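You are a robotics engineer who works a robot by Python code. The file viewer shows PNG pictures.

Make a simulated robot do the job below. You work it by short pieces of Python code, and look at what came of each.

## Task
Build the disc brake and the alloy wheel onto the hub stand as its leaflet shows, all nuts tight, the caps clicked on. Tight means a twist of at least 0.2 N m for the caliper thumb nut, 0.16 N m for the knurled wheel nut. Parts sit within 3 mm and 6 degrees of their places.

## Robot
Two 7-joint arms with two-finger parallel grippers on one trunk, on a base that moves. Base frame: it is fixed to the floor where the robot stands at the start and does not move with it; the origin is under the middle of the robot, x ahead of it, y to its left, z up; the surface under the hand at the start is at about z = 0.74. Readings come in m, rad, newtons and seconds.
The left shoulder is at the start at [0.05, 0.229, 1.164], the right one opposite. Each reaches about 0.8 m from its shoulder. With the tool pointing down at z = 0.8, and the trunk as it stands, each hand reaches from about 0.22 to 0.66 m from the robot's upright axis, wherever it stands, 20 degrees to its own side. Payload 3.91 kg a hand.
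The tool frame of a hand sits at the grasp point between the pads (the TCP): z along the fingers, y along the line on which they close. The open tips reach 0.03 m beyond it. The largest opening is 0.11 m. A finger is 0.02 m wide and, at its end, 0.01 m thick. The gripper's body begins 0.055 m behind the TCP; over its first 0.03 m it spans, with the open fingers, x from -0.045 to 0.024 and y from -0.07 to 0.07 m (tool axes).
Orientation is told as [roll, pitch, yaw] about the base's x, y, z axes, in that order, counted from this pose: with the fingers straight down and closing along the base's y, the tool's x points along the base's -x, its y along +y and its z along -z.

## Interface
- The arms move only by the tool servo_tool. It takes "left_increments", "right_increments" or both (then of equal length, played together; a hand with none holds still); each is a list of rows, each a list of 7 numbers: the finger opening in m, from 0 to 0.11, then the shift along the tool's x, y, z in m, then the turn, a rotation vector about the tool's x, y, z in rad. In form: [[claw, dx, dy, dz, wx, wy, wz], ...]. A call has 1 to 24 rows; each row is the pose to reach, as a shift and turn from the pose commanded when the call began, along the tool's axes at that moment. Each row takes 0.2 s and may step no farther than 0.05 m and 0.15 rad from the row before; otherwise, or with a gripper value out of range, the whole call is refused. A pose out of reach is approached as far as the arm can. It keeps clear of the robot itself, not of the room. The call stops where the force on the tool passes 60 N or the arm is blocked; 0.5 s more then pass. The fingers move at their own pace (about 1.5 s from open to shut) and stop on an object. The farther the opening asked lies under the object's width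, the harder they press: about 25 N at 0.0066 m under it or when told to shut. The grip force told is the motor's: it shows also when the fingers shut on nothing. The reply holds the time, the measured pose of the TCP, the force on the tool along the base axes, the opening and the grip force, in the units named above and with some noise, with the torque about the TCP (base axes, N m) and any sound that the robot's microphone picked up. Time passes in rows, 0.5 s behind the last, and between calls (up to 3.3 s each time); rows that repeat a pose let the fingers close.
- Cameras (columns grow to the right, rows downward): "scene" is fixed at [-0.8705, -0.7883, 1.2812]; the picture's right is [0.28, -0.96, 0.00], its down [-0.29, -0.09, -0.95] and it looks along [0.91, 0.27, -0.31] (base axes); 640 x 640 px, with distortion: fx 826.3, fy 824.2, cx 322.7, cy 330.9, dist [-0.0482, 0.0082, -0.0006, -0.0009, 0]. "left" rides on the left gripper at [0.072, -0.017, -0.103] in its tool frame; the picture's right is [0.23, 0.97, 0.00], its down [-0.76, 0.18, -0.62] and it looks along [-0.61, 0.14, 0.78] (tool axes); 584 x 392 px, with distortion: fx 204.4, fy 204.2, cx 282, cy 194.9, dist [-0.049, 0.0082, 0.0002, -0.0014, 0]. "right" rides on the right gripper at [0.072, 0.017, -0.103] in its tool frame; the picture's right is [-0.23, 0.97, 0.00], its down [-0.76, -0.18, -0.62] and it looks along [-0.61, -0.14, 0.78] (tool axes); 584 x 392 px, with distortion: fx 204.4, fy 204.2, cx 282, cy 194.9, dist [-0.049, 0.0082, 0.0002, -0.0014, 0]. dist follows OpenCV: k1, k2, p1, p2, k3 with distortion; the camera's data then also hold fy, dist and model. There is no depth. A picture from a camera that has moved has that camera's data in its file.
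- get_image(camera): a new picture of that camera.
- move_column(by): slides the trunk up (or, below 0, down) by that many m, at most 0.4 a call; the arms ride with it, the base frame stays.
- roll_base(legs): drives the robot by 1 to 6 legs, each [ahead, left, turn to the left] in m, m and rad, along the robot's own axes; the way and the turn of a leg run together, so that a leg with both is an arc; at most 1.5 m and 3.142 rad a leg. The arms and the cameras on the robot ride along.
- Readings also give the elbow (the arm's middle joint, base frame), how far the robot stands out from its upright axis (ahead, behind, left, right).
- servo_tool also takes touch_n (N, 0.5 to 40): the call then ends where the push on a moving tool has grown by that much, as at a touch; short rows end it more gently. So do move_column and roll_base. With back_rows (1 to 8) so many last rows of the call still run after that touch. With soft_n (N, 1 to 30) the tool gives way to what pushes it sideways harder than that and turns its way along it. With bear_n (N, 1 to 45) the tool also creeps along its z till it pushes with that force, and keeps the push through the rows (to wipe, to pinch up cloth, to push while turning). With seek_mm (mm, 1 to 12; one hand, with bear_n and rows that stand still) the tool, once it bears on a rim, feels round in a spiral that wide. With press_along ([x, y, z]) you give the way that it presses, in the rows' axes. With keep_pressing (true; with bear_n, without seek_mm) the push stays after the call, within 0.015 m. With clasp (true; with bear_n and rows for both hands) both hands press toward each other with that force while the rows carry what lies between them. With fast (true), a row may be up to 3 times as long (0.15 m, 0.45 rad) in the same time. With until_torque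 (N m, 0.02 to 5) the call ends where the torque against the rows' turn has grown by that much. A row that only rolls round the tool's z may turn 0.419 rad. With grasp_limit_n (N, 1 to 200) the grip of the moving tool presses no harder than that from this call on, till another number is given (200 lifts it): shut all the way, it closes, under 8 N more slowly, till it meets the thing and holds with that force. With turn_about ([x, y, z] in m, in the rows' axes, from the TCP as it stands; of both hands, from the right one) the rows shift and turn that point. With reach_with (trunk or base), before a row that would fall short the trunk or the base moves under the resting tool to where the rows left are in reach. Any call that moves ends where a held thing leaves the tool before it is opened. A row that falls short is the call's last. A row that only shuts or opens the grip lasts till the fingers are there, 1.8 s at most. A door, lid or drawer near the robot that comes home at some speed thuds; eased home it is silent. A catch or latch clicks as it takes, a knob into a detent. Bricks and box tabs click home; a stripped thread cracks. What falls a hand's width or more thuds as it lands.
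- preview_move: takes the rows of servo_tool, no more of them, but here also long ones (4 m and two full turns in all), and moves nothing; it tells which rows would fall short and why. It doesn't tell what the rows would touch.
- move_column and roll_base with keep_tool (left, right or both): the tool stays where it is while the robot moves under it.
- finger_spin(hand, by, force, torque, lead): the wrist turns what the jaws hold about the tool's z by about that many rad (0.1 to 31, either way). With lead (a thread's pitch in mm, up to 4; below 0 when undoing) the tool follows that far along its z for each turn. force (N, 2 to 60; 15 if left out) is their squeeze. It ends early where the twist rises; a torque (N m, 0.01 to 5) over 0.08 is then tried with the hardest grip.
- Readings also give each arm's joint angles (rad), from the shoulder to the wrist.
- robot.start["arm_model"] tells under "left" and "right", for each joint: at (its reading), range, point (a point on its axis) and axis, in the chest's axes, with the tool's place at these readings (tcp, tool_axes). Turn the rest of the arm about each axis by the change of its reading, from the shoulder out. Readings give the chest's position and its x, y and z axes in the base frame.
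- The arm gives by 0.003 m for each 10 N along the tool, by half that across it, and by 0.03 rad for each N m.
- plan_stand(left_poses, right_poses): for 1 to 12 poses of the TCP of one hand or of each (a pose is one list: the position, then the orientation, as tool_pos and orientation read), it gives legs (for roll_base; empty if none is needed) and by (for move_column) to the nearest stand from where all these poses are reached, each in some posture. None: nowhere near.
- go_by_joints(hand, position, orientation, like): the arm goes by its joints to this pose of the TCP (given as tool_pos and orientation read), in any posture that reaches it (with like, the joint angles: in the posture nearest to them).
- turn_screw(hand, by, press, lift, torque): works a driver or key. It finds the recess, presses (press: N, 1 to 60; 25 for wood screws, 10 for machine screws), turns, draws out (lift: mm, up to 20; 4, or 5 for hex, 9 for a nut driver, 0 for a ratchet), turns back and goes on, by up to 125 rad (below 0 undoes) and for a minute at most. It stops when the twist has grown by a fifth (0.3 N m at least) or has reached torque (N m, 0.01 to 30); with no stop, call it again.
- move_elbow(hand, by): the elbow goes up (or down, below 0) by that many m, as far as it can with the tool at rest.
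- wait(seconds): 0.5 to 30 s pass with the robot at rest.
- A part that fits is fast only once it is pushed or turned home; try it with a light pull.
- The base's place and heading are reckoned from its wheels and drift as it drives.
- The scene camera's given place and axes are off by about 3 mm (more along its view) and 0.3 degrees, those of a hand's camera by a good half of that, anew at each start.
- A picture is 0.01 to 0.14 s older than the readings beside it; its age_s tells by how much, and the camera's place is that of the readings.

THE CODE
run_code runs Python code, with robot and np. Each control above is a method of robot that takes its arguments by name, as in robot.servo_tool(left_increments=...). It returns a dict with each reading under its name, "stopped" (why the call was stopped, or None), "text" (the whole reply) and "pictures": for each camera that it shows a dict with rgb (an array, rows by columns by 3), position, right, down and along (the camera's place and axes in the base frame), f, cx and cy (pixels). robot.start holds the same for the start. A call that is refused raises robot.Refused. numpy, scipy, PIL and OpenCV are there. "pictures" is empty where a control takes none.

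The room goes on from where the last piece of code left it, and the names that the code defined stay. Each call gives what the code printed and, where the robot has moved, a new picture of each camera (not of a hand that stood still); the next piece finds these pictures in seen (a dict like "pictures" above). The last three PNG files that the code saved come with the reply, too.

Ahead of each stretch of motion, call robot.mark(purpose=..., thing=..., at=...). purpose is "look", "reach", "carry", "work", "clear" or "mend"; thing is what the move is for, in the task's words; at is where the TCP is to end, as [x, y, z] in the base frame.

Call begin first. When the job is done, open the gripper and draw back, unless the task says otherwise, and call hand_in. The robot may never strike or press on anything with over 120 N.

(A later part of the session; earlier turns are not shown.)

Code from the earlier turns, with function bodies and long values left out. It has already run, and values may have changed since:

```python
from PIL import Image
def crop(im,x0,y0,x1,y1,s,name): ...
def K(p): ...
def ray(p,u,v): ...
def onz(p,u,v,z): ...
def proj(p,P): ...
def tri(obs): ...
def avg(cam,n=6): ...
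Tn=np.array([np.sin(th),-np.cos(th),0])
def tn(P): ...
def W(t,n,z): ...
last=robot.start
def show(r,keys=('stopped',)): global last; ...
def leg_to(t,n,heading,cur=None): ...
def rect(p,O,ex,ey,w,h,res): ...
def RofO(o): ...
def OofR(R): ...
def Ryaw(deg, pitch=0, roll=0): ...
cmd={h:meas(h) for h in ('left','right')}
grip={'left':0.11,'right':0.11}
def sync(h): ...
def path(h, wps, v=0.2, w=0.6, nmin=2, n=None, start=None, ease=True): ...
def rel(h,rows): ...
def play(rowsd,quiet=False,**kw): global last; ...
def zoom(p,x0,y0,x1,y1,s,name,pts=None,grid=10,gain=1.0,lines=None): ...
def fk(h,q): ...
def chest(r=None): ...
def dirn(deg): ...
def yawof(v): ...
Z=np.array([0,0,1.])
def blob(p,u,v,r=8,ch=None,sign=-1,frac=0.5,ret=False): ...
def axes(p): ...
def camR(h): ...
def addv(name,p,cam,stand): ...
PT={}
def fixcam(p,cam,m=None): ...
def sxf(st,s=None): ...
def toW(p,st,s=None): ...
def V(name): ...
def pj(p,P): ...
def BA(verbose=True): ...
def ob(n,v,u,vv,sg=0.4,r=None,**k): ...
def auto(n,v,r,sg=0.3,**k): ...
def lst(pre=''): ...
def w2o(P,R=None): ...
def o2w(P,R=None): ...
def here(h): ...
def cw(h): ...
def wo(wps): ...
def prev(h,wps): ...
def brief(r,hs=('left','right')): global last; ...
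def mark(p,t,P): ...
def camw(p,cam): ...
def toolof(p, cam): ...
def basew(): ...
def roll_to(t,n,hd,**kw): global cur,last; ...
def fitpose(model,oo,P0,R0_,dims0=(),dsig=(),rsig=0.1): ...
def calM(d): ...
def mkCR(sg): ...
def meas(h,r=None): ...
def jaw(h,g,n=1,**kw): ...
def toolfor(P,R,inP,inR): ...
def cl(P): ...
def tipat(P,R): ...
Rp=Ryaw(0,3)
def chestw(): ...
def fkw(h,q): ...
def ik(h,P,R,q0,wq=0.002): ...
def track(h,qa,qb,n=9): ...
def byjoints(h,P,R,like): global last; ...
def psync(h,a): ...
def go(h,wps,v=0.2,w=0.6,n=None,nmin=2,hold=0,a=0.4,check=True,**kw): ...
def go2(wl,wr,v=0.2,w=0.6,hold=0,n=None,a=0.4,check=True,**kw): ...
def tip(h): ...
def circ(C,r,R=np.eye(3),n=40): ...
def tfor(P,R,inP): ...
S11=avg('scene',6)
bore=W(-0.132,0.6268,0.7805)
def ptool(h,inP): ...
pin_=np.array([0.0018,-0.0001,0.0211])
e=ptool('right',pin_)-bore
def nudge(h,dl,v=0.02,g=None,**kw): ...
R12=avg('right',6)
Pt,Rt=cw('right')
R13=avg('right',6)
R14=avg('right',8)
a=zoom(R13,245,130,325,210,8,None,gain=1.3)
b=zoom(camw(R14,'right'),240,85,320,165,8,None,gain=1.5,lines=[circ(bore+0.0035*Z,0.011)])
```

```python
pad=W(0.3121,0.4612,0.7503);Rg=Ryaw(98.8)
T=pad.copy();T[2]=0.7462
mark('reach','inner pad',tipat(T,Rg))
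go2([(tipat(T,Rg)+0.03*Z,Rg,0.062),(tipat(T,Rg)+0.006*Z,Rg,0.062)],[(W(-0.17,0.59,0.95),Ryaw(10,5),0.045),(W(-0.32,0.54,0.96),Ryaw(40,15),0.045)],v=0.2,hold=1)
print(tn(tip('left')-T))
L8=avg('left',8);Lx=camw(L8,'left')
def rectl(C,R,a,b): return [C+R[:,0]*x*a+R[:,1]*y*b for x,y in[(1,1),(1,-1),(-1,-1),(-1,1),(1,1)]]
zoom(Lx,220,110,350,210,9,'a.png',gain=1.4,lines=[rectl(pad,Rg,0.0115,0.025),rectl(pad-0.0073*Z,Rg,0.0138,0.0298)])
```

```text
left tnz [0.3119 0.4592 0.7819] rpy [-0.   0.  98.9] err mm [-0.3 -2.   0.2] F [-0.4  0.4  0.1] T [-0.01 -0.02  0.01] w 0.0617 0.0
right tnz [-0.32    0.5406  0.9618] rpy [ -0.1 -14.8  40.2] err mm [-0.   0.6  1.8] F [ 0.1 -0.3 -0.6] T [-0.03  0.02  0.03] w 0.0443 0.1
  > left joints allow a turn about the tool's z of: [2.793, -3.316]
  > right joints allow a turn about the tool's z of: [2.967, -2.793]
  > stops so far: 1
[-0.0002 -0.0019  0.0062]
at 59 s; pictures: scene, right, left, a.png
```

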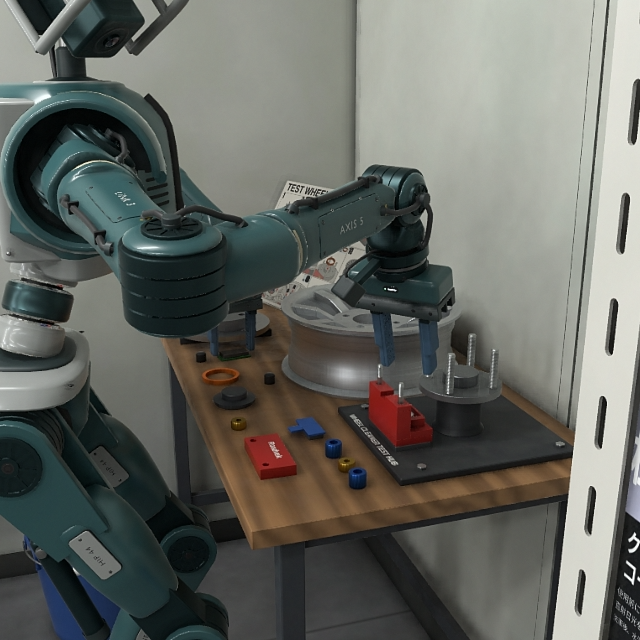

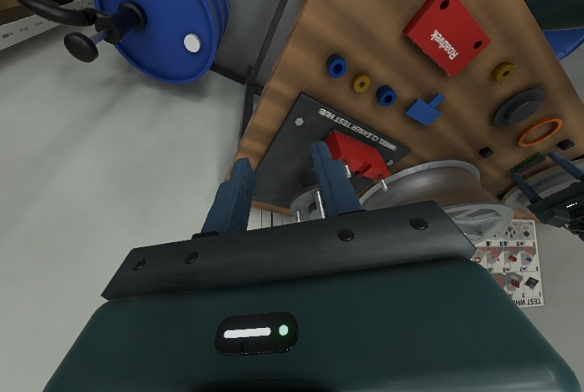

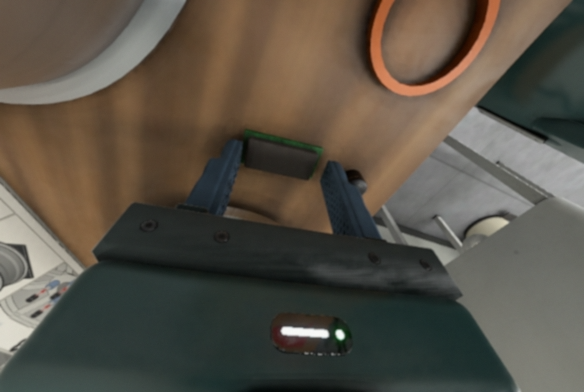

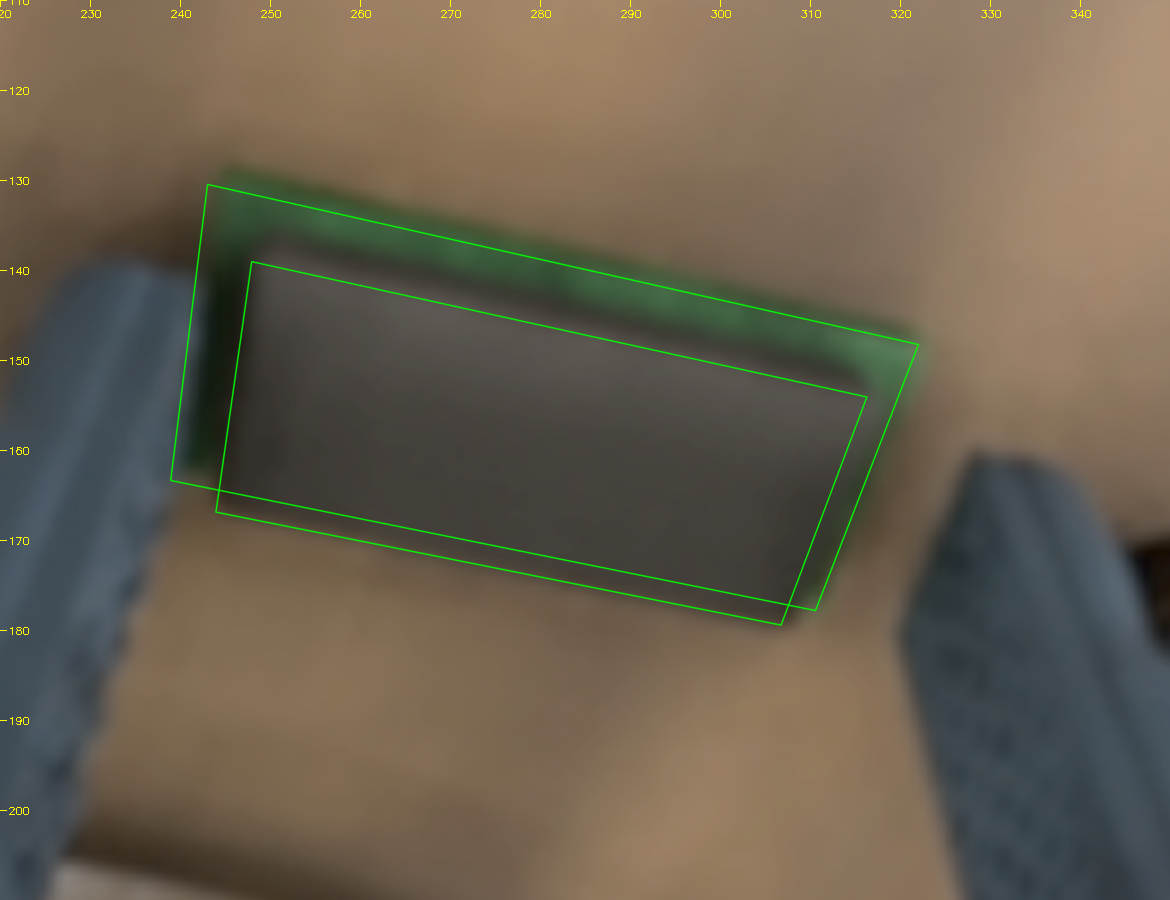

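```python
nudge('left',[W(0,0.001,-0.0067)],v=0.03,hold=1,quiet=True);print(tn(tip('left')))
jaw('left',0.0,grasp_limit_n=20)
L9=avg('left',8);Pt,Rt=here('left');Pg,Rg_=Pt,Rt
pocket=W(-0.132,0.6267,0.783)
mark('carry','inner pad',pocket+0.038*Z)
R0_=Ryaw(0)
go('left',[(Pt+0.07*Z,Rg,0),(W(0.15,0.48,0.92),Ryaw(55),0),(W(-0.1,0.585,0.92),Ryaw(5),0),(W(-0.132,0.6275,0.895),R0_,0),(W(-0.132,0.6275,0.865),R0_,0)],v=0.22,hold=1)
print(last['left_joint angles'],tn(o2w(np.array(last['left_elbow']))))
L10=avg('left',8);R15=avg('right',8);S15=avg('scene',8)
a=zoom(L9,230,120,340,200,9,None,gain=1.4);zoom(camw(L10,'left'),190,70,380,220,7,'b.png',gain=1.5,pts=[PT['p1'],PT['p2']]);Image.fromarray(a).save('a.png')
```

```text
[0.3099 0.4593 0.7461]
left tnz [0.31   0.4592 0.7756] rpy [-0.   0.1 98.9] err mm [-2.2 -3.   0.6] F [ 0.2 -0.8  0.6] T [0.02 0.03 0.03] w 0.0519 19.7
  > left_mean force: [-0.01, 0.21, -0.12]
  > right_mean force: [-0.22, -0.13, -0.17]
  > left joints allow a turn about the tool's z of: [2.793, -3.316]
  > stops so far: 1
left tnz [-0.1306  0.6274  0.865 ] rpy [ 0.1 -0.4  0.1] err mm [ 1.4 -0.2  0. ] F [-0.4 -0.1 -1.2] T [0. 0. 0.] w 0.0514 19.4
  > left joints allow a turn about the tool's z of: [1.047, -5.061]
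  > stops so far: 1
[1.326, -0.162, -1.593, 1.012, -1.791, 1.457, -1.845] [0.1527 0.5242 1.0908]
at 65 s; pictures: scene, left, b.png, a.png
```

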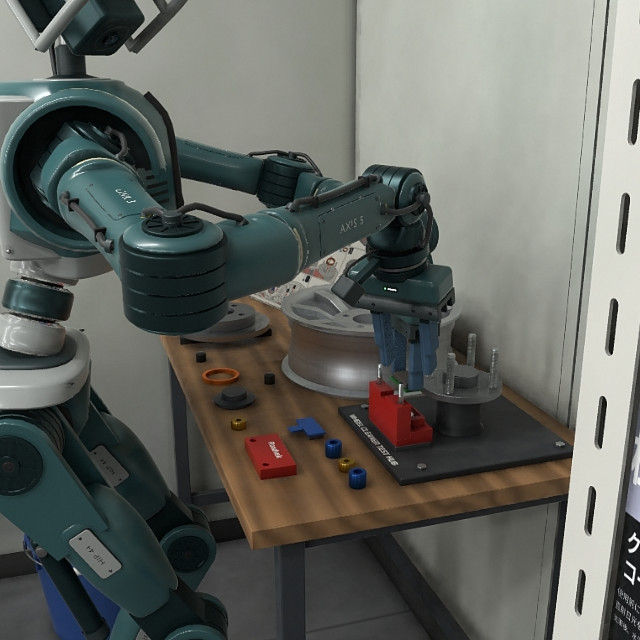

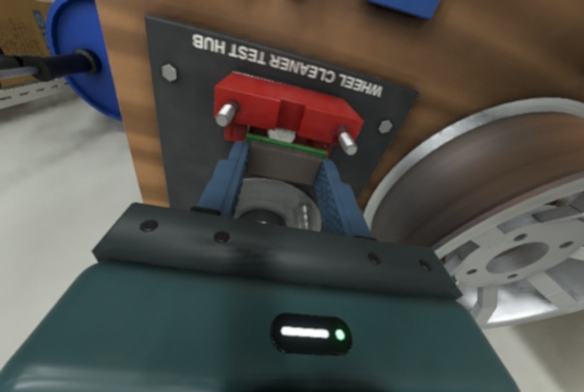

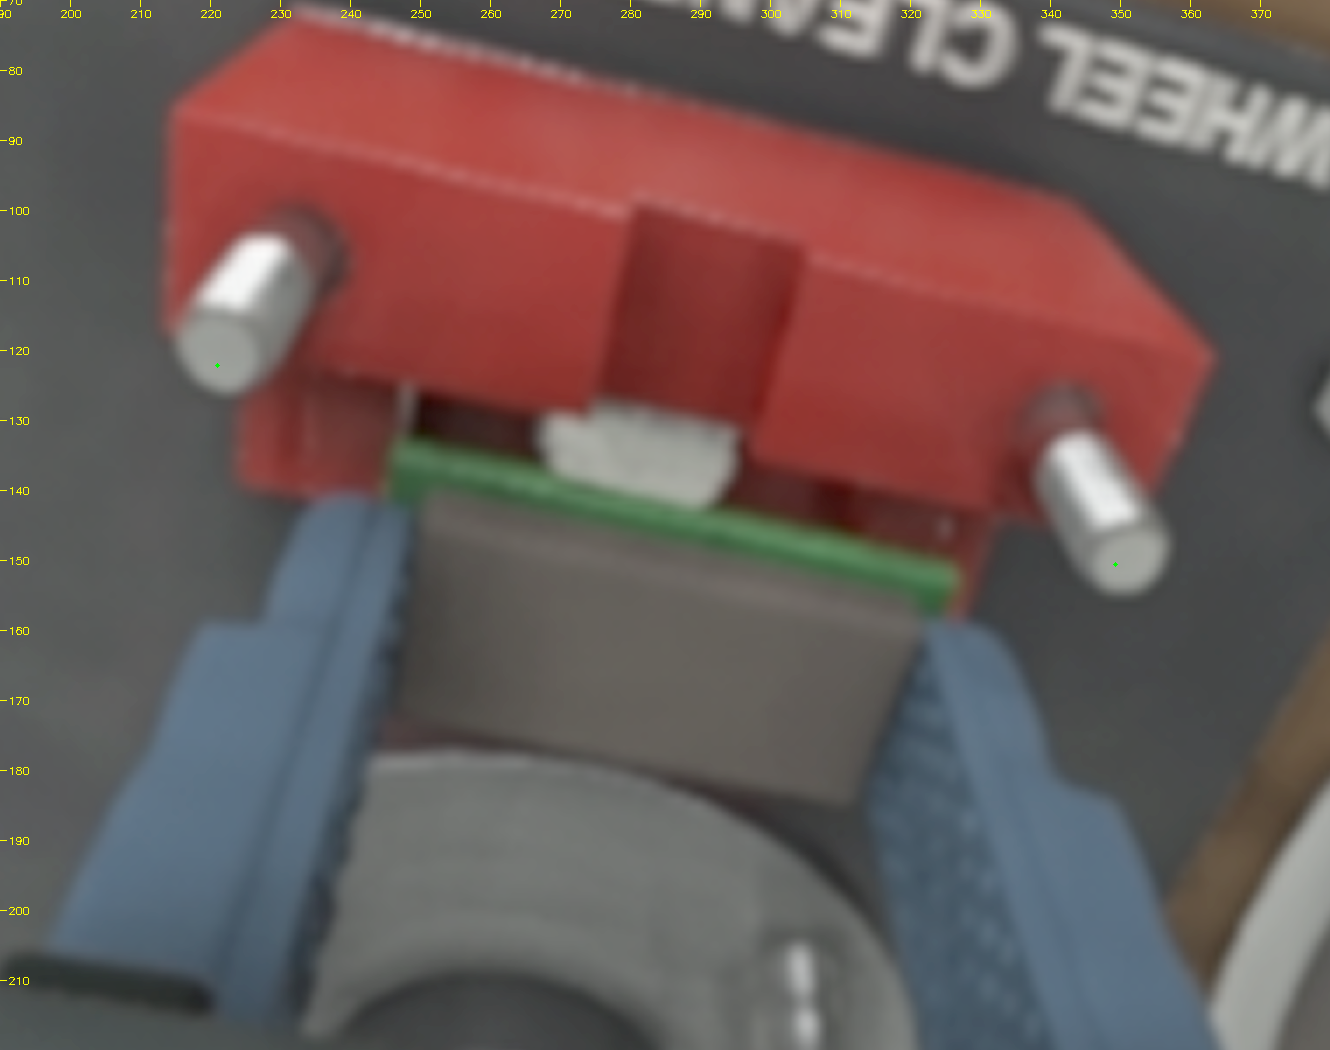

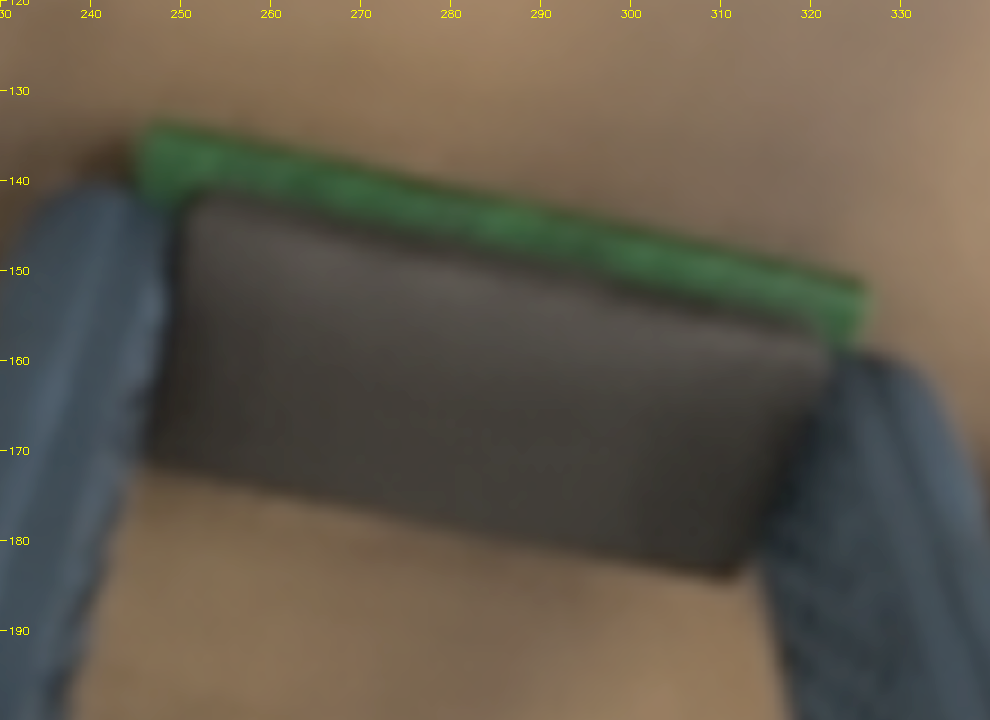

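```python
Lx=camw(L9,'left')
pl=[Rg_.T@(onz(Lx,u,v,z)-Pg) for u,v,z in[(246.3,134.3,.743),(326.7,152.5,.743),(246,171.7,.7503),(312,184.6,.7503),(251,142.5,.7503),(321.5,158,.7503)]];print(np.array(pl))
Lx=camw(L10,'left');Pt,Rt=here('left')
for n,u,v,z in[('tb2',214.5,85.3,.8203),('tb1',363.5,120.3,.8203),('n1',280.3,100.5,.8203),('n2',305.3,106.3,.8203),('n3',274.5,129.3,.8203),('n4',297.5,135.5,.8203),('wf',235,122,.8203),('wf',325,142,.8203),('ribL',248.5,128,.792),('ribR',311.5,142,.792),('pisL',266.7,132,.783),('pisR',295.7,135,.783),('p2',221.5,120.5,.851),('p1',350.3,149,.851)]:print(n,tn(onz(Lx,u,v,z)))
for q in pl:print(tn(Pt+Rt@q))
```

```text
[[ 0.0143 -0.0285  0.0326]
 [ 0.014   0.0304  0.0326]
 [-0.0112 -0.0245  0.0253]
 [-0.0112  0.0266  0.0253]
 [ 0.0125 -0.0241  0.0253]
 [ 0.0123  0.0258  0.0253]]
tb2 [-0.1848  0.5897  0.8203]
tb1 [-0.0792  0.5881  0.8203]
n1 [-0.1407  0.5893  0.8203]
n2 [-0.1231  0.589   0.8203]
n3 [-0.1403  0.61    0.8203]
n4 [-0.1225  0.6107  0.8203]
wf [-0.1693  0.6112  0.8203]
wf [-0.1004  0.6108  0.8203]
ribL [-0.1613  0.625   0.792 ]
ribR [-0.1033  0.6248  0.792 ]
pisL [-0.1449  0.6287  0.783 ]
pisR [-0.1178  0.6252  0.783 ]
p2 [-0.1725  0.5999  0.851 ]
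p1 [-0.0933  0.5994  0.851 ]
[-0.1592  0.6133  0.8323]
[-0.1002  0.6135  0.8324]
[-0.1551  0.6388  0.8398]
[-0.104   0.6387  0.8399]
[-0.1548  0.6151  0.8396]
[-0.1048  0.6151  0.8397]
at 65 s; pictures: none, as the robot has not moved
```

```python
padT=np.array([0.0003,0.001,0.0356])  # plate bottom centre in tool
pocketL=W(-0.1319,0.6257,0.783)
Rn=Ryaw(0.6)
go('left',[(tfor(pocketL+0.03*Z+0.0015*Tn,Rn,padT),Rn,0),(tfor(pocketL+0.012*Z+0.0003*Tn,Rn,padT),Rn,0)],v=0.04,a=0.3,hold=1,touch_n=4)
print(tn(ptool('left',padT)-pocketL))
L11=avg('left',8);zoom(camw(L11,'left'),200,110,370,220,8,'b.png',gain=1.5,pts=[PT['p1'],PT['p2']])
```

```text
left tnz [-0.1326  0.6266  0.8302] rpy [0.1 0.3 0.7] err mm [ 0.3  0.3 -0.4] F [ 0.4 -0.1 -0.3] T [ 0.01 -0.04  0.01] w 0.0514 19.6
  > left joints allow a turn about the tool's z of: [1.047, -5.061]
  > stops so far: 1
[0.0004 0.0004 0.0116]
at 67 s; pictures: scene, left, b.png
```

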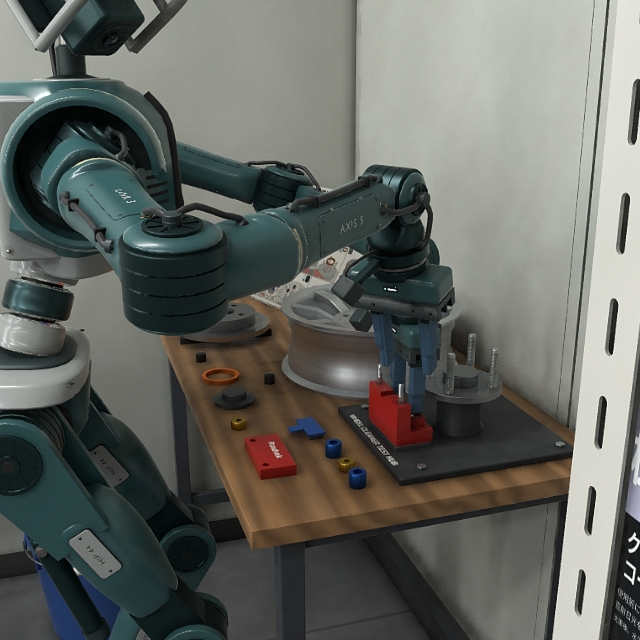

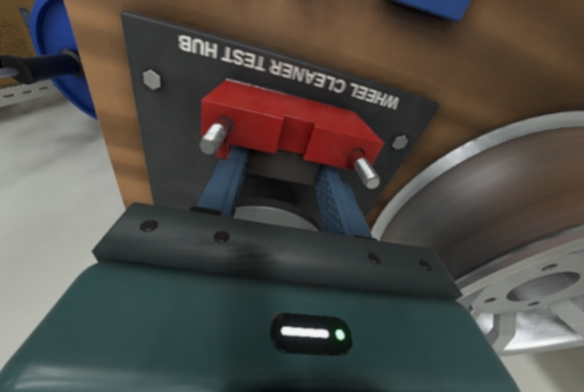

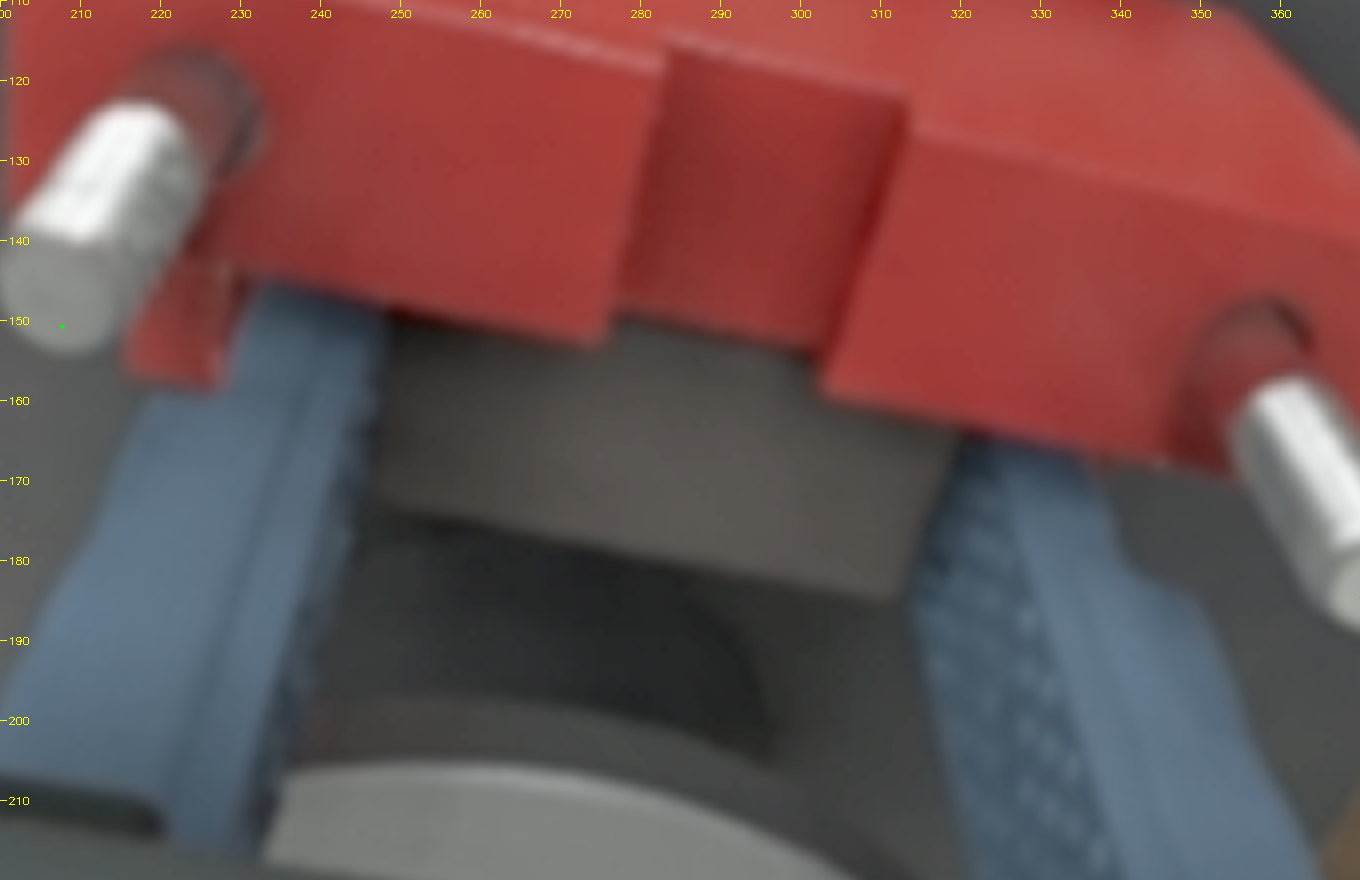

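```python
Lx=camw(L11,'left');Pt,Rt=here('left')
for n,u,v,z in[('n1',283,118.5,.8203),('n2',314,125.5,.8203),('n3',275.5,153.5,.8203),('n4',302.5,159,.8203),('wf',240,146.3,.8203),('wf',340,166.5,.8203),('p2',208.3,146.5,.851),('p2b',224,124,.8203),('p1b',356,154,.8203)]:print(n,tn(onz(Lx,u,v,z)))
for q in pl:print(tn(Pt+Rt@q))
S16=avg('scene',8);R16=avg('right',8)
zoom(V('S0')|{'rgb':S16['rgb']},390,390,440,440,18,'a.png',gain=1.6)
zoom(camw(R16,'right'),300,110,420,210,9,'b.png',gain=1.4)
```

```text
n1 [-0.1412  0.5889  0.8203]
n2 [-0.1234  0.5885  0.8203]
n3 [-0.1405  0.6106  0.8203]
n4 [-0.1234  0.6102  0.8203]
wf [-0.1621  0.611   0.8203]
wf [-0.0984  0.6096  0.8203]
p2 [-0.1725  0.5988  0.851 ]
p2b [-0.1724  0.5996  0.8203]
p1b [-0.0923  0.5989  0.8203]
[-0.1612  0.6125  0.7976]
[-0.1023  0.6121  0.7977]
[-0.1569  0.638   0.8048]
[-0.1058  0.6374  0.8049]
[-0.1568  0.6143  0.8049]
[-0.1069  0.6139  0.805 ]
at 67 s; pictures: a.png, b.png
```

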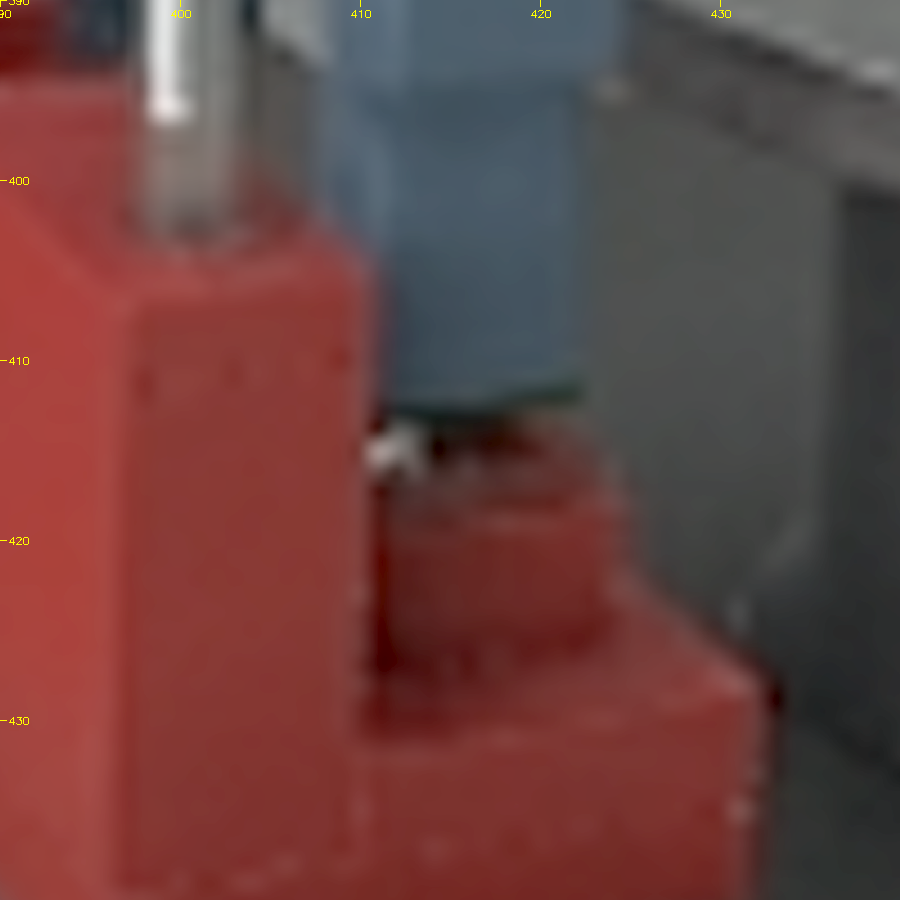

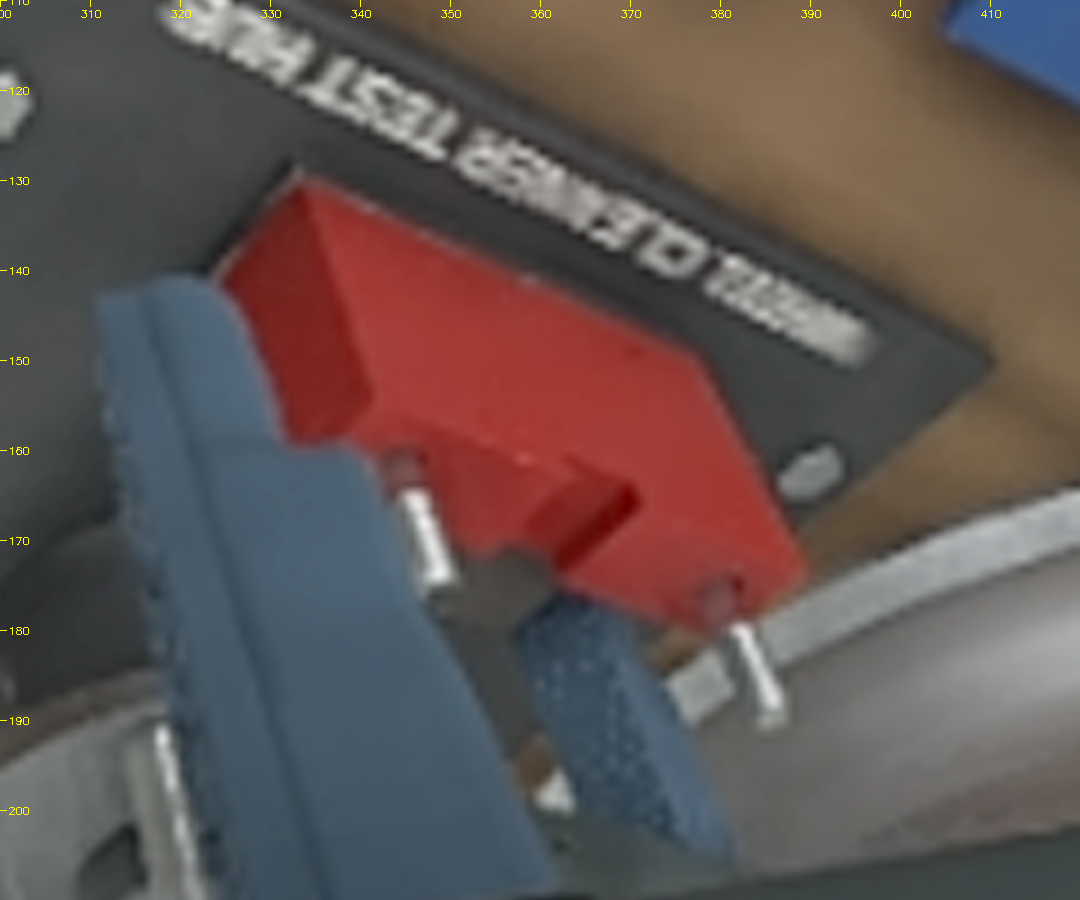

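```python
nudge('left',[W(-0.0003,-0.001,-0.0015),W(-0.0003,-0.001,-0.012)],v=0.012,touch_n=3)
print(tn(ptool('left',padT)-pocketL),tn(tip('left')))
```

```text
left tnz [-0.1327  0.6274  0.8235] rpy [0.  0.2 0.6] err mm [0. 0. 0.] F [0.2 0.  0.4] T [-0.03 -0.03  0.  ] w 0.0514 19.7
  > left joints allow a turn about the tool's z of: [1.047, -5.061]
  > stops so far: 1
  > stopped in row 6 (left hand): the force on the tool changed by as much as was asked; the commanded pose now lies on the row's line, as far along as the tool got
STOPPED stopped in row 6 (left hand): the force on the tool changed by as much as was asked; the commanded pose now lies on the row's line, as far along as the tool got
[0.0002 0.0012 0.0049] [-0.1327  0.6273  0.794 ]
at 69 s; pictures: scene, left
```

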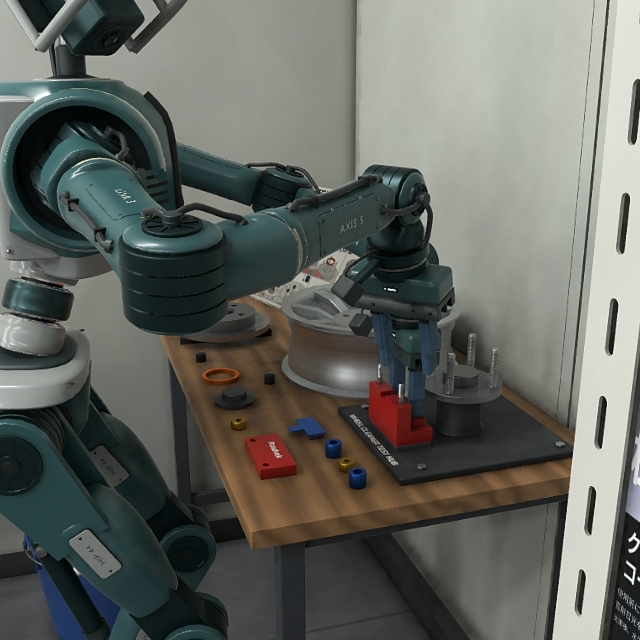

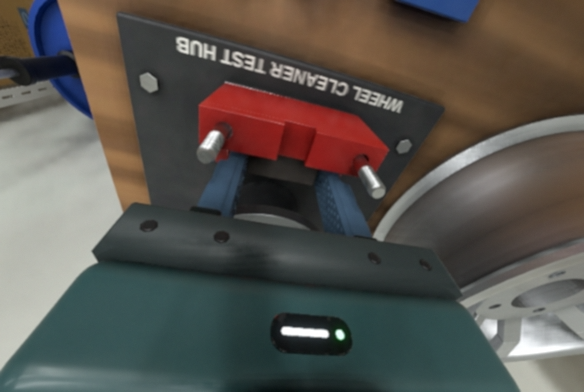

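```python
L12=avg('left',8);S17=avg('scene',10)
a=zoom(L11,230,140,340,200,9,None,gain=1.8);b=zoom(L12,230,140,340,200,9,None,gain=1.8);Image.fromarray(np.vstack([a,b])).save('b.png')
Sx=V('S0')
ln=[[W(-0.173,0.612,.7925),W(-0.173,0.640,.7925),W(-0.162,0.640,.7925)],[W(-0.158,0.645,.7915),W(-0.106,0.645,.7915)]]
a=zoom(Sx|{'rgb':S17['rgb']},400,398,435,433,18,None,gain=1.6);b=zoom(Sx|{'rgb':S11['rgb']},400,398,435,433,18,None,gain=1.6,lines=ln);Image.fromarray(np.hstack([a,b])).save('a.png')
```

```text
at 69 s; pictures: b.png, a.png
```

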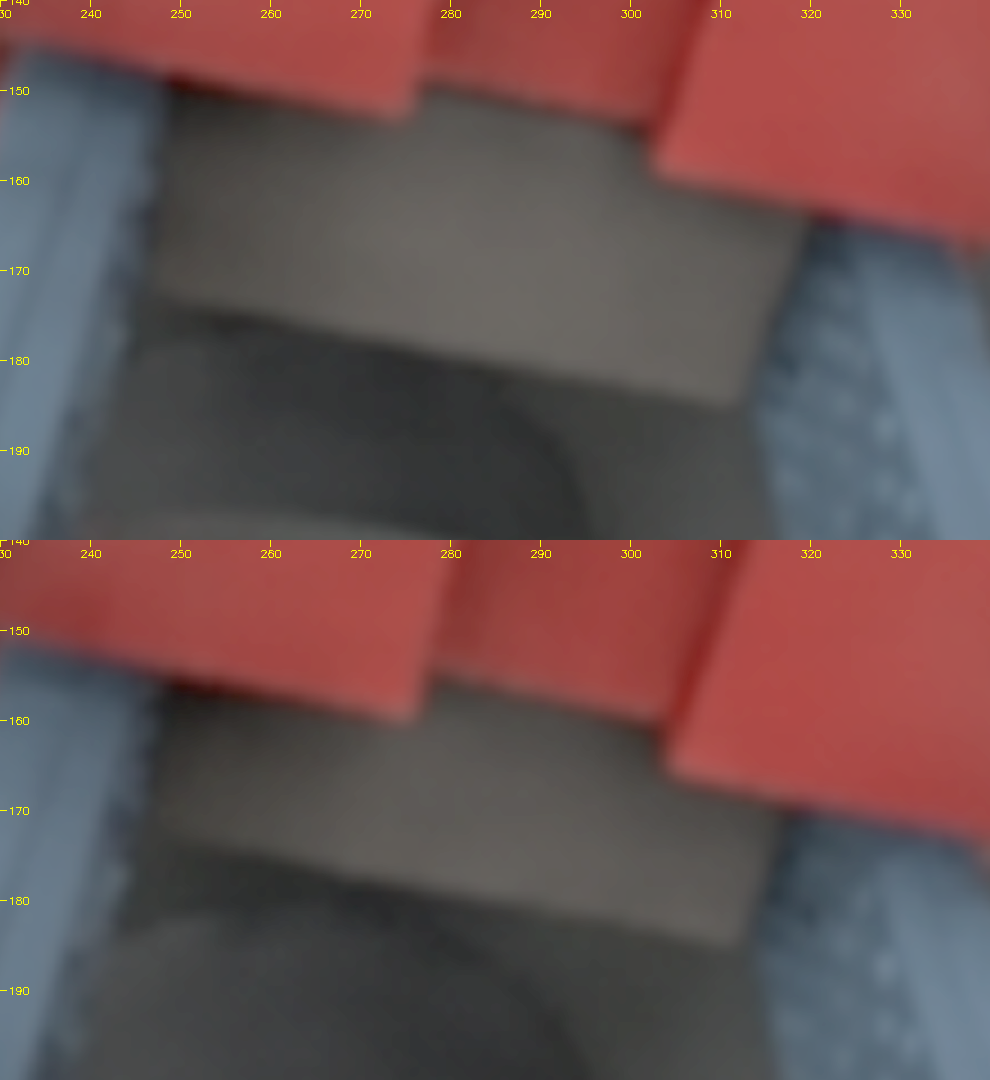

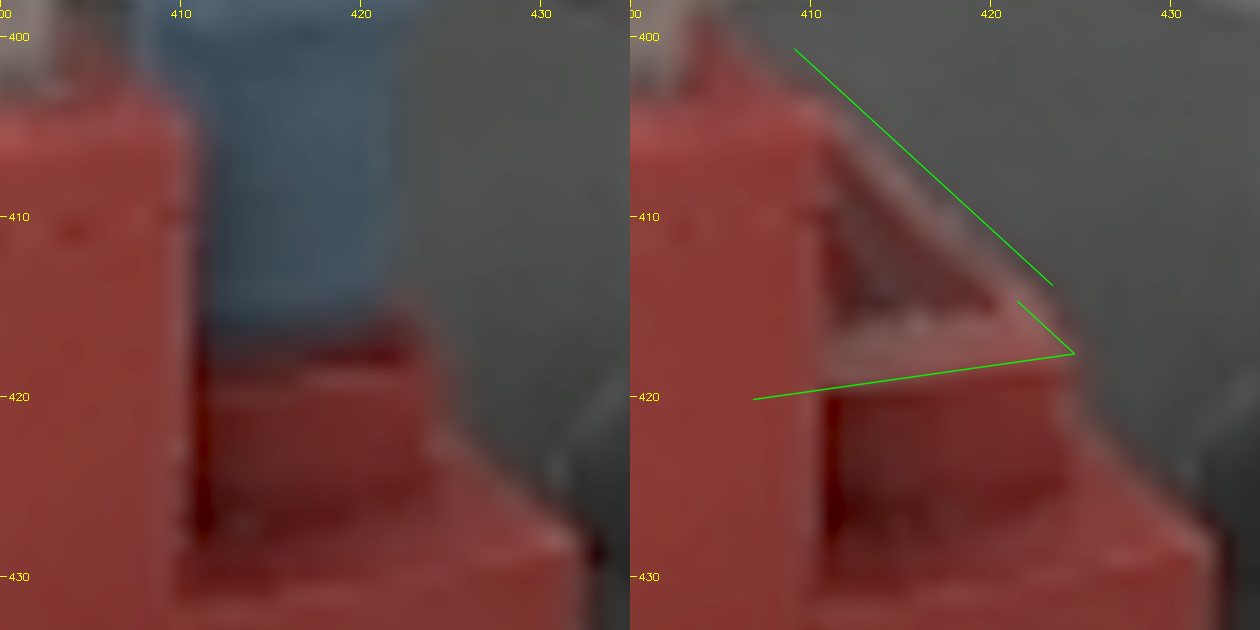

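```python
Pt,Rt=cw('left')
mark('clear','inner pad',Pt+0.09*Z)
play({'left':[(w2o(Pt+0.0005*Z),cmd['left'][1],0.058)]*3},quiet=True)
go('left',[(Pt+0.09*Z,Rt,0.058)],v=0.12,a=0)
L13=avg('left',8);S18=avg('scene',10)
Lx=camw(L13,'left')
zoom(Lx,230,70,340,150,10,'b.png',gain=1.6,lines=[rectl(pocketL+0.0103*Z,Ryaw(0.6),0.012,0.0255)])
zoom(Sx|{'rgb':S18['rgb']},395,393,435,433,18,'a.png',gain=1.6,lines=[rectl(W(-0.132,0.6268,0.7933),Ryaw(0),0.012,0.0255)])
```

```text
left tnz [-0.1311  0.6262  0.9137] rpy [0.  0.2 0.7] err mm [ 1.5 -1.3  0.2] F [-0.2  0.8  0.1] T [ 0.01  0.01 -0.01] w 0.0584 0.2
  > left joints allow a turn about the tool's z of: [1.047, -4.887]
  > stops so far: 1
at 72 s; pictures: scene, left, b.png, a.png
```

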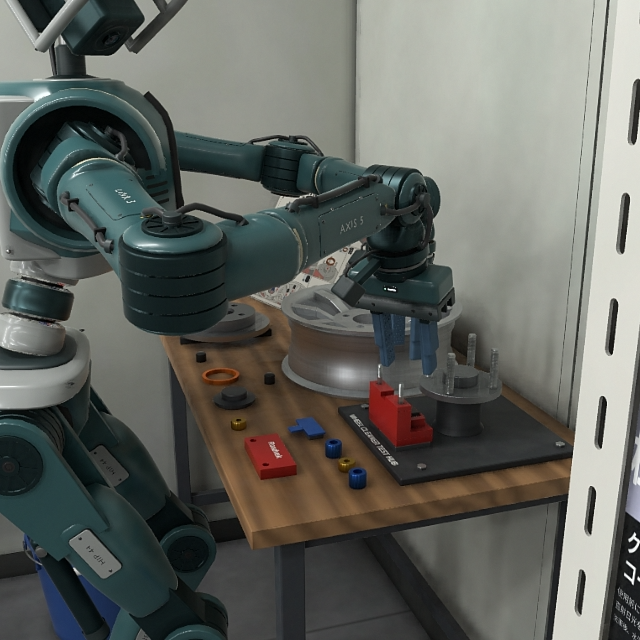

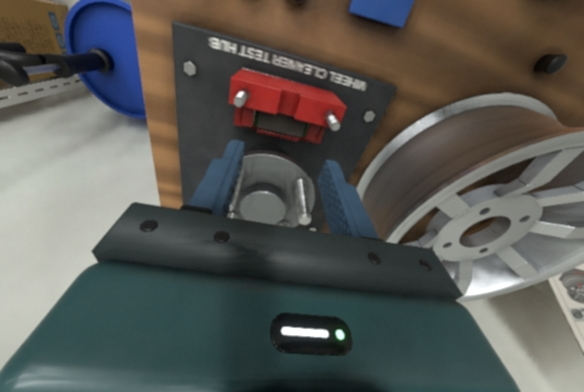

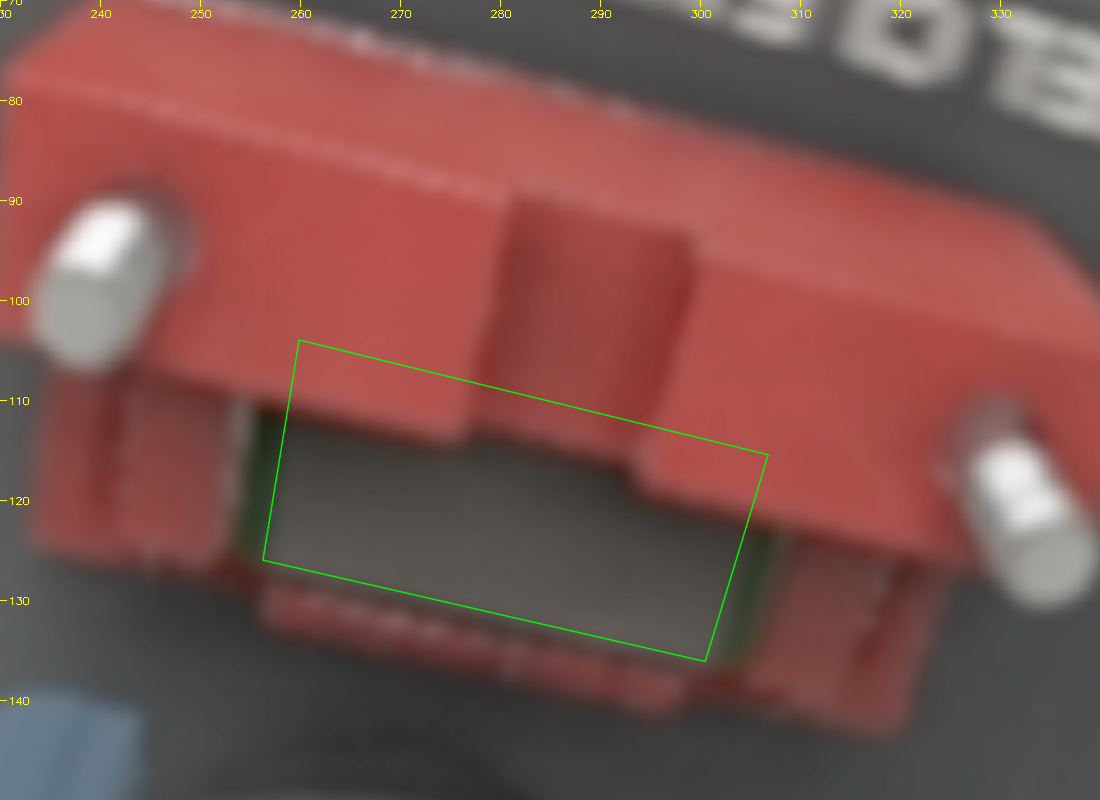

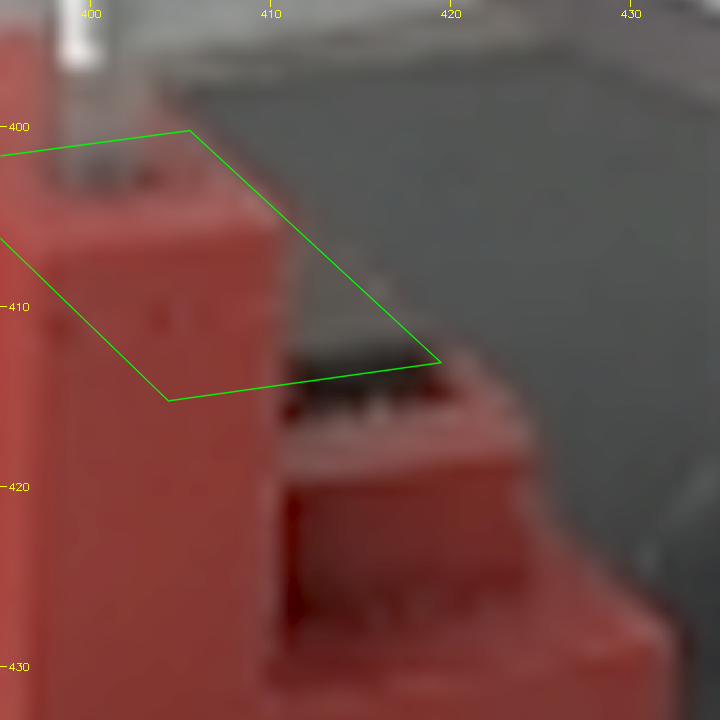

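```python
dc=np.mean([PT[k] for k in('d1','d2','d3','d4')],0);print(tn(dc),[tn(PT[k]-dc) for k in('d1','d2','d3','d4')])
hub=np.mean([PT[k] for k in('s1','s2','s3','s4')],0);print(tn(hub),tn(PT['hub']));hub=(hub+PT['hub'])/2;hub[2]=0
def at(C,z): return np.array([C[0],C[1],z])
ln=[circ(dc,0.0265),circ(dc,0.066),circ(at(dc,0.764),0.066),circ(at(dc,0.764),0.093),circ(at(dc,0.754),0.093),circ(dc-0.007*Z,0.0265)]
zoom(V('S0'),165,295,285,350,11,'a.png',gain=1.4,lines=ln)
zoom(V('L1'),255,0,405,120,8,'b.png',gain=1.2,lines=ln[:4]+[circ(PT[k],0.006) for k in('d1','d2','d3','d4')])
ln=[circ(at(hub,0.8413),0.026),circ(at(hub,0.823),0.026),circ(at(hub,0.823),0.06)]+[circ(at(PT[k],z),0.005) for k in('s1','s2','s3','s4') for z in(0.884,0.823)]
zoom(V('S0'),410,325,510,410,12,'c.png',gain=1.3,lines=ln)
```

```text
[0.4664 0.47   0.7881] [array([-0.0351, -0.0354,  0.0001]), array([ 0.0351, -0.035 , -0.0002]), array([ 0.0353,  0.0353, -0.    ]), array([-0.0353,  0.0352,  0.0001])]
[-0.1334  0.7145  0.884 ] [-0.1335  0.7155  0.8414]
at 72 s; pictures: a.png, b.png, c.png
```

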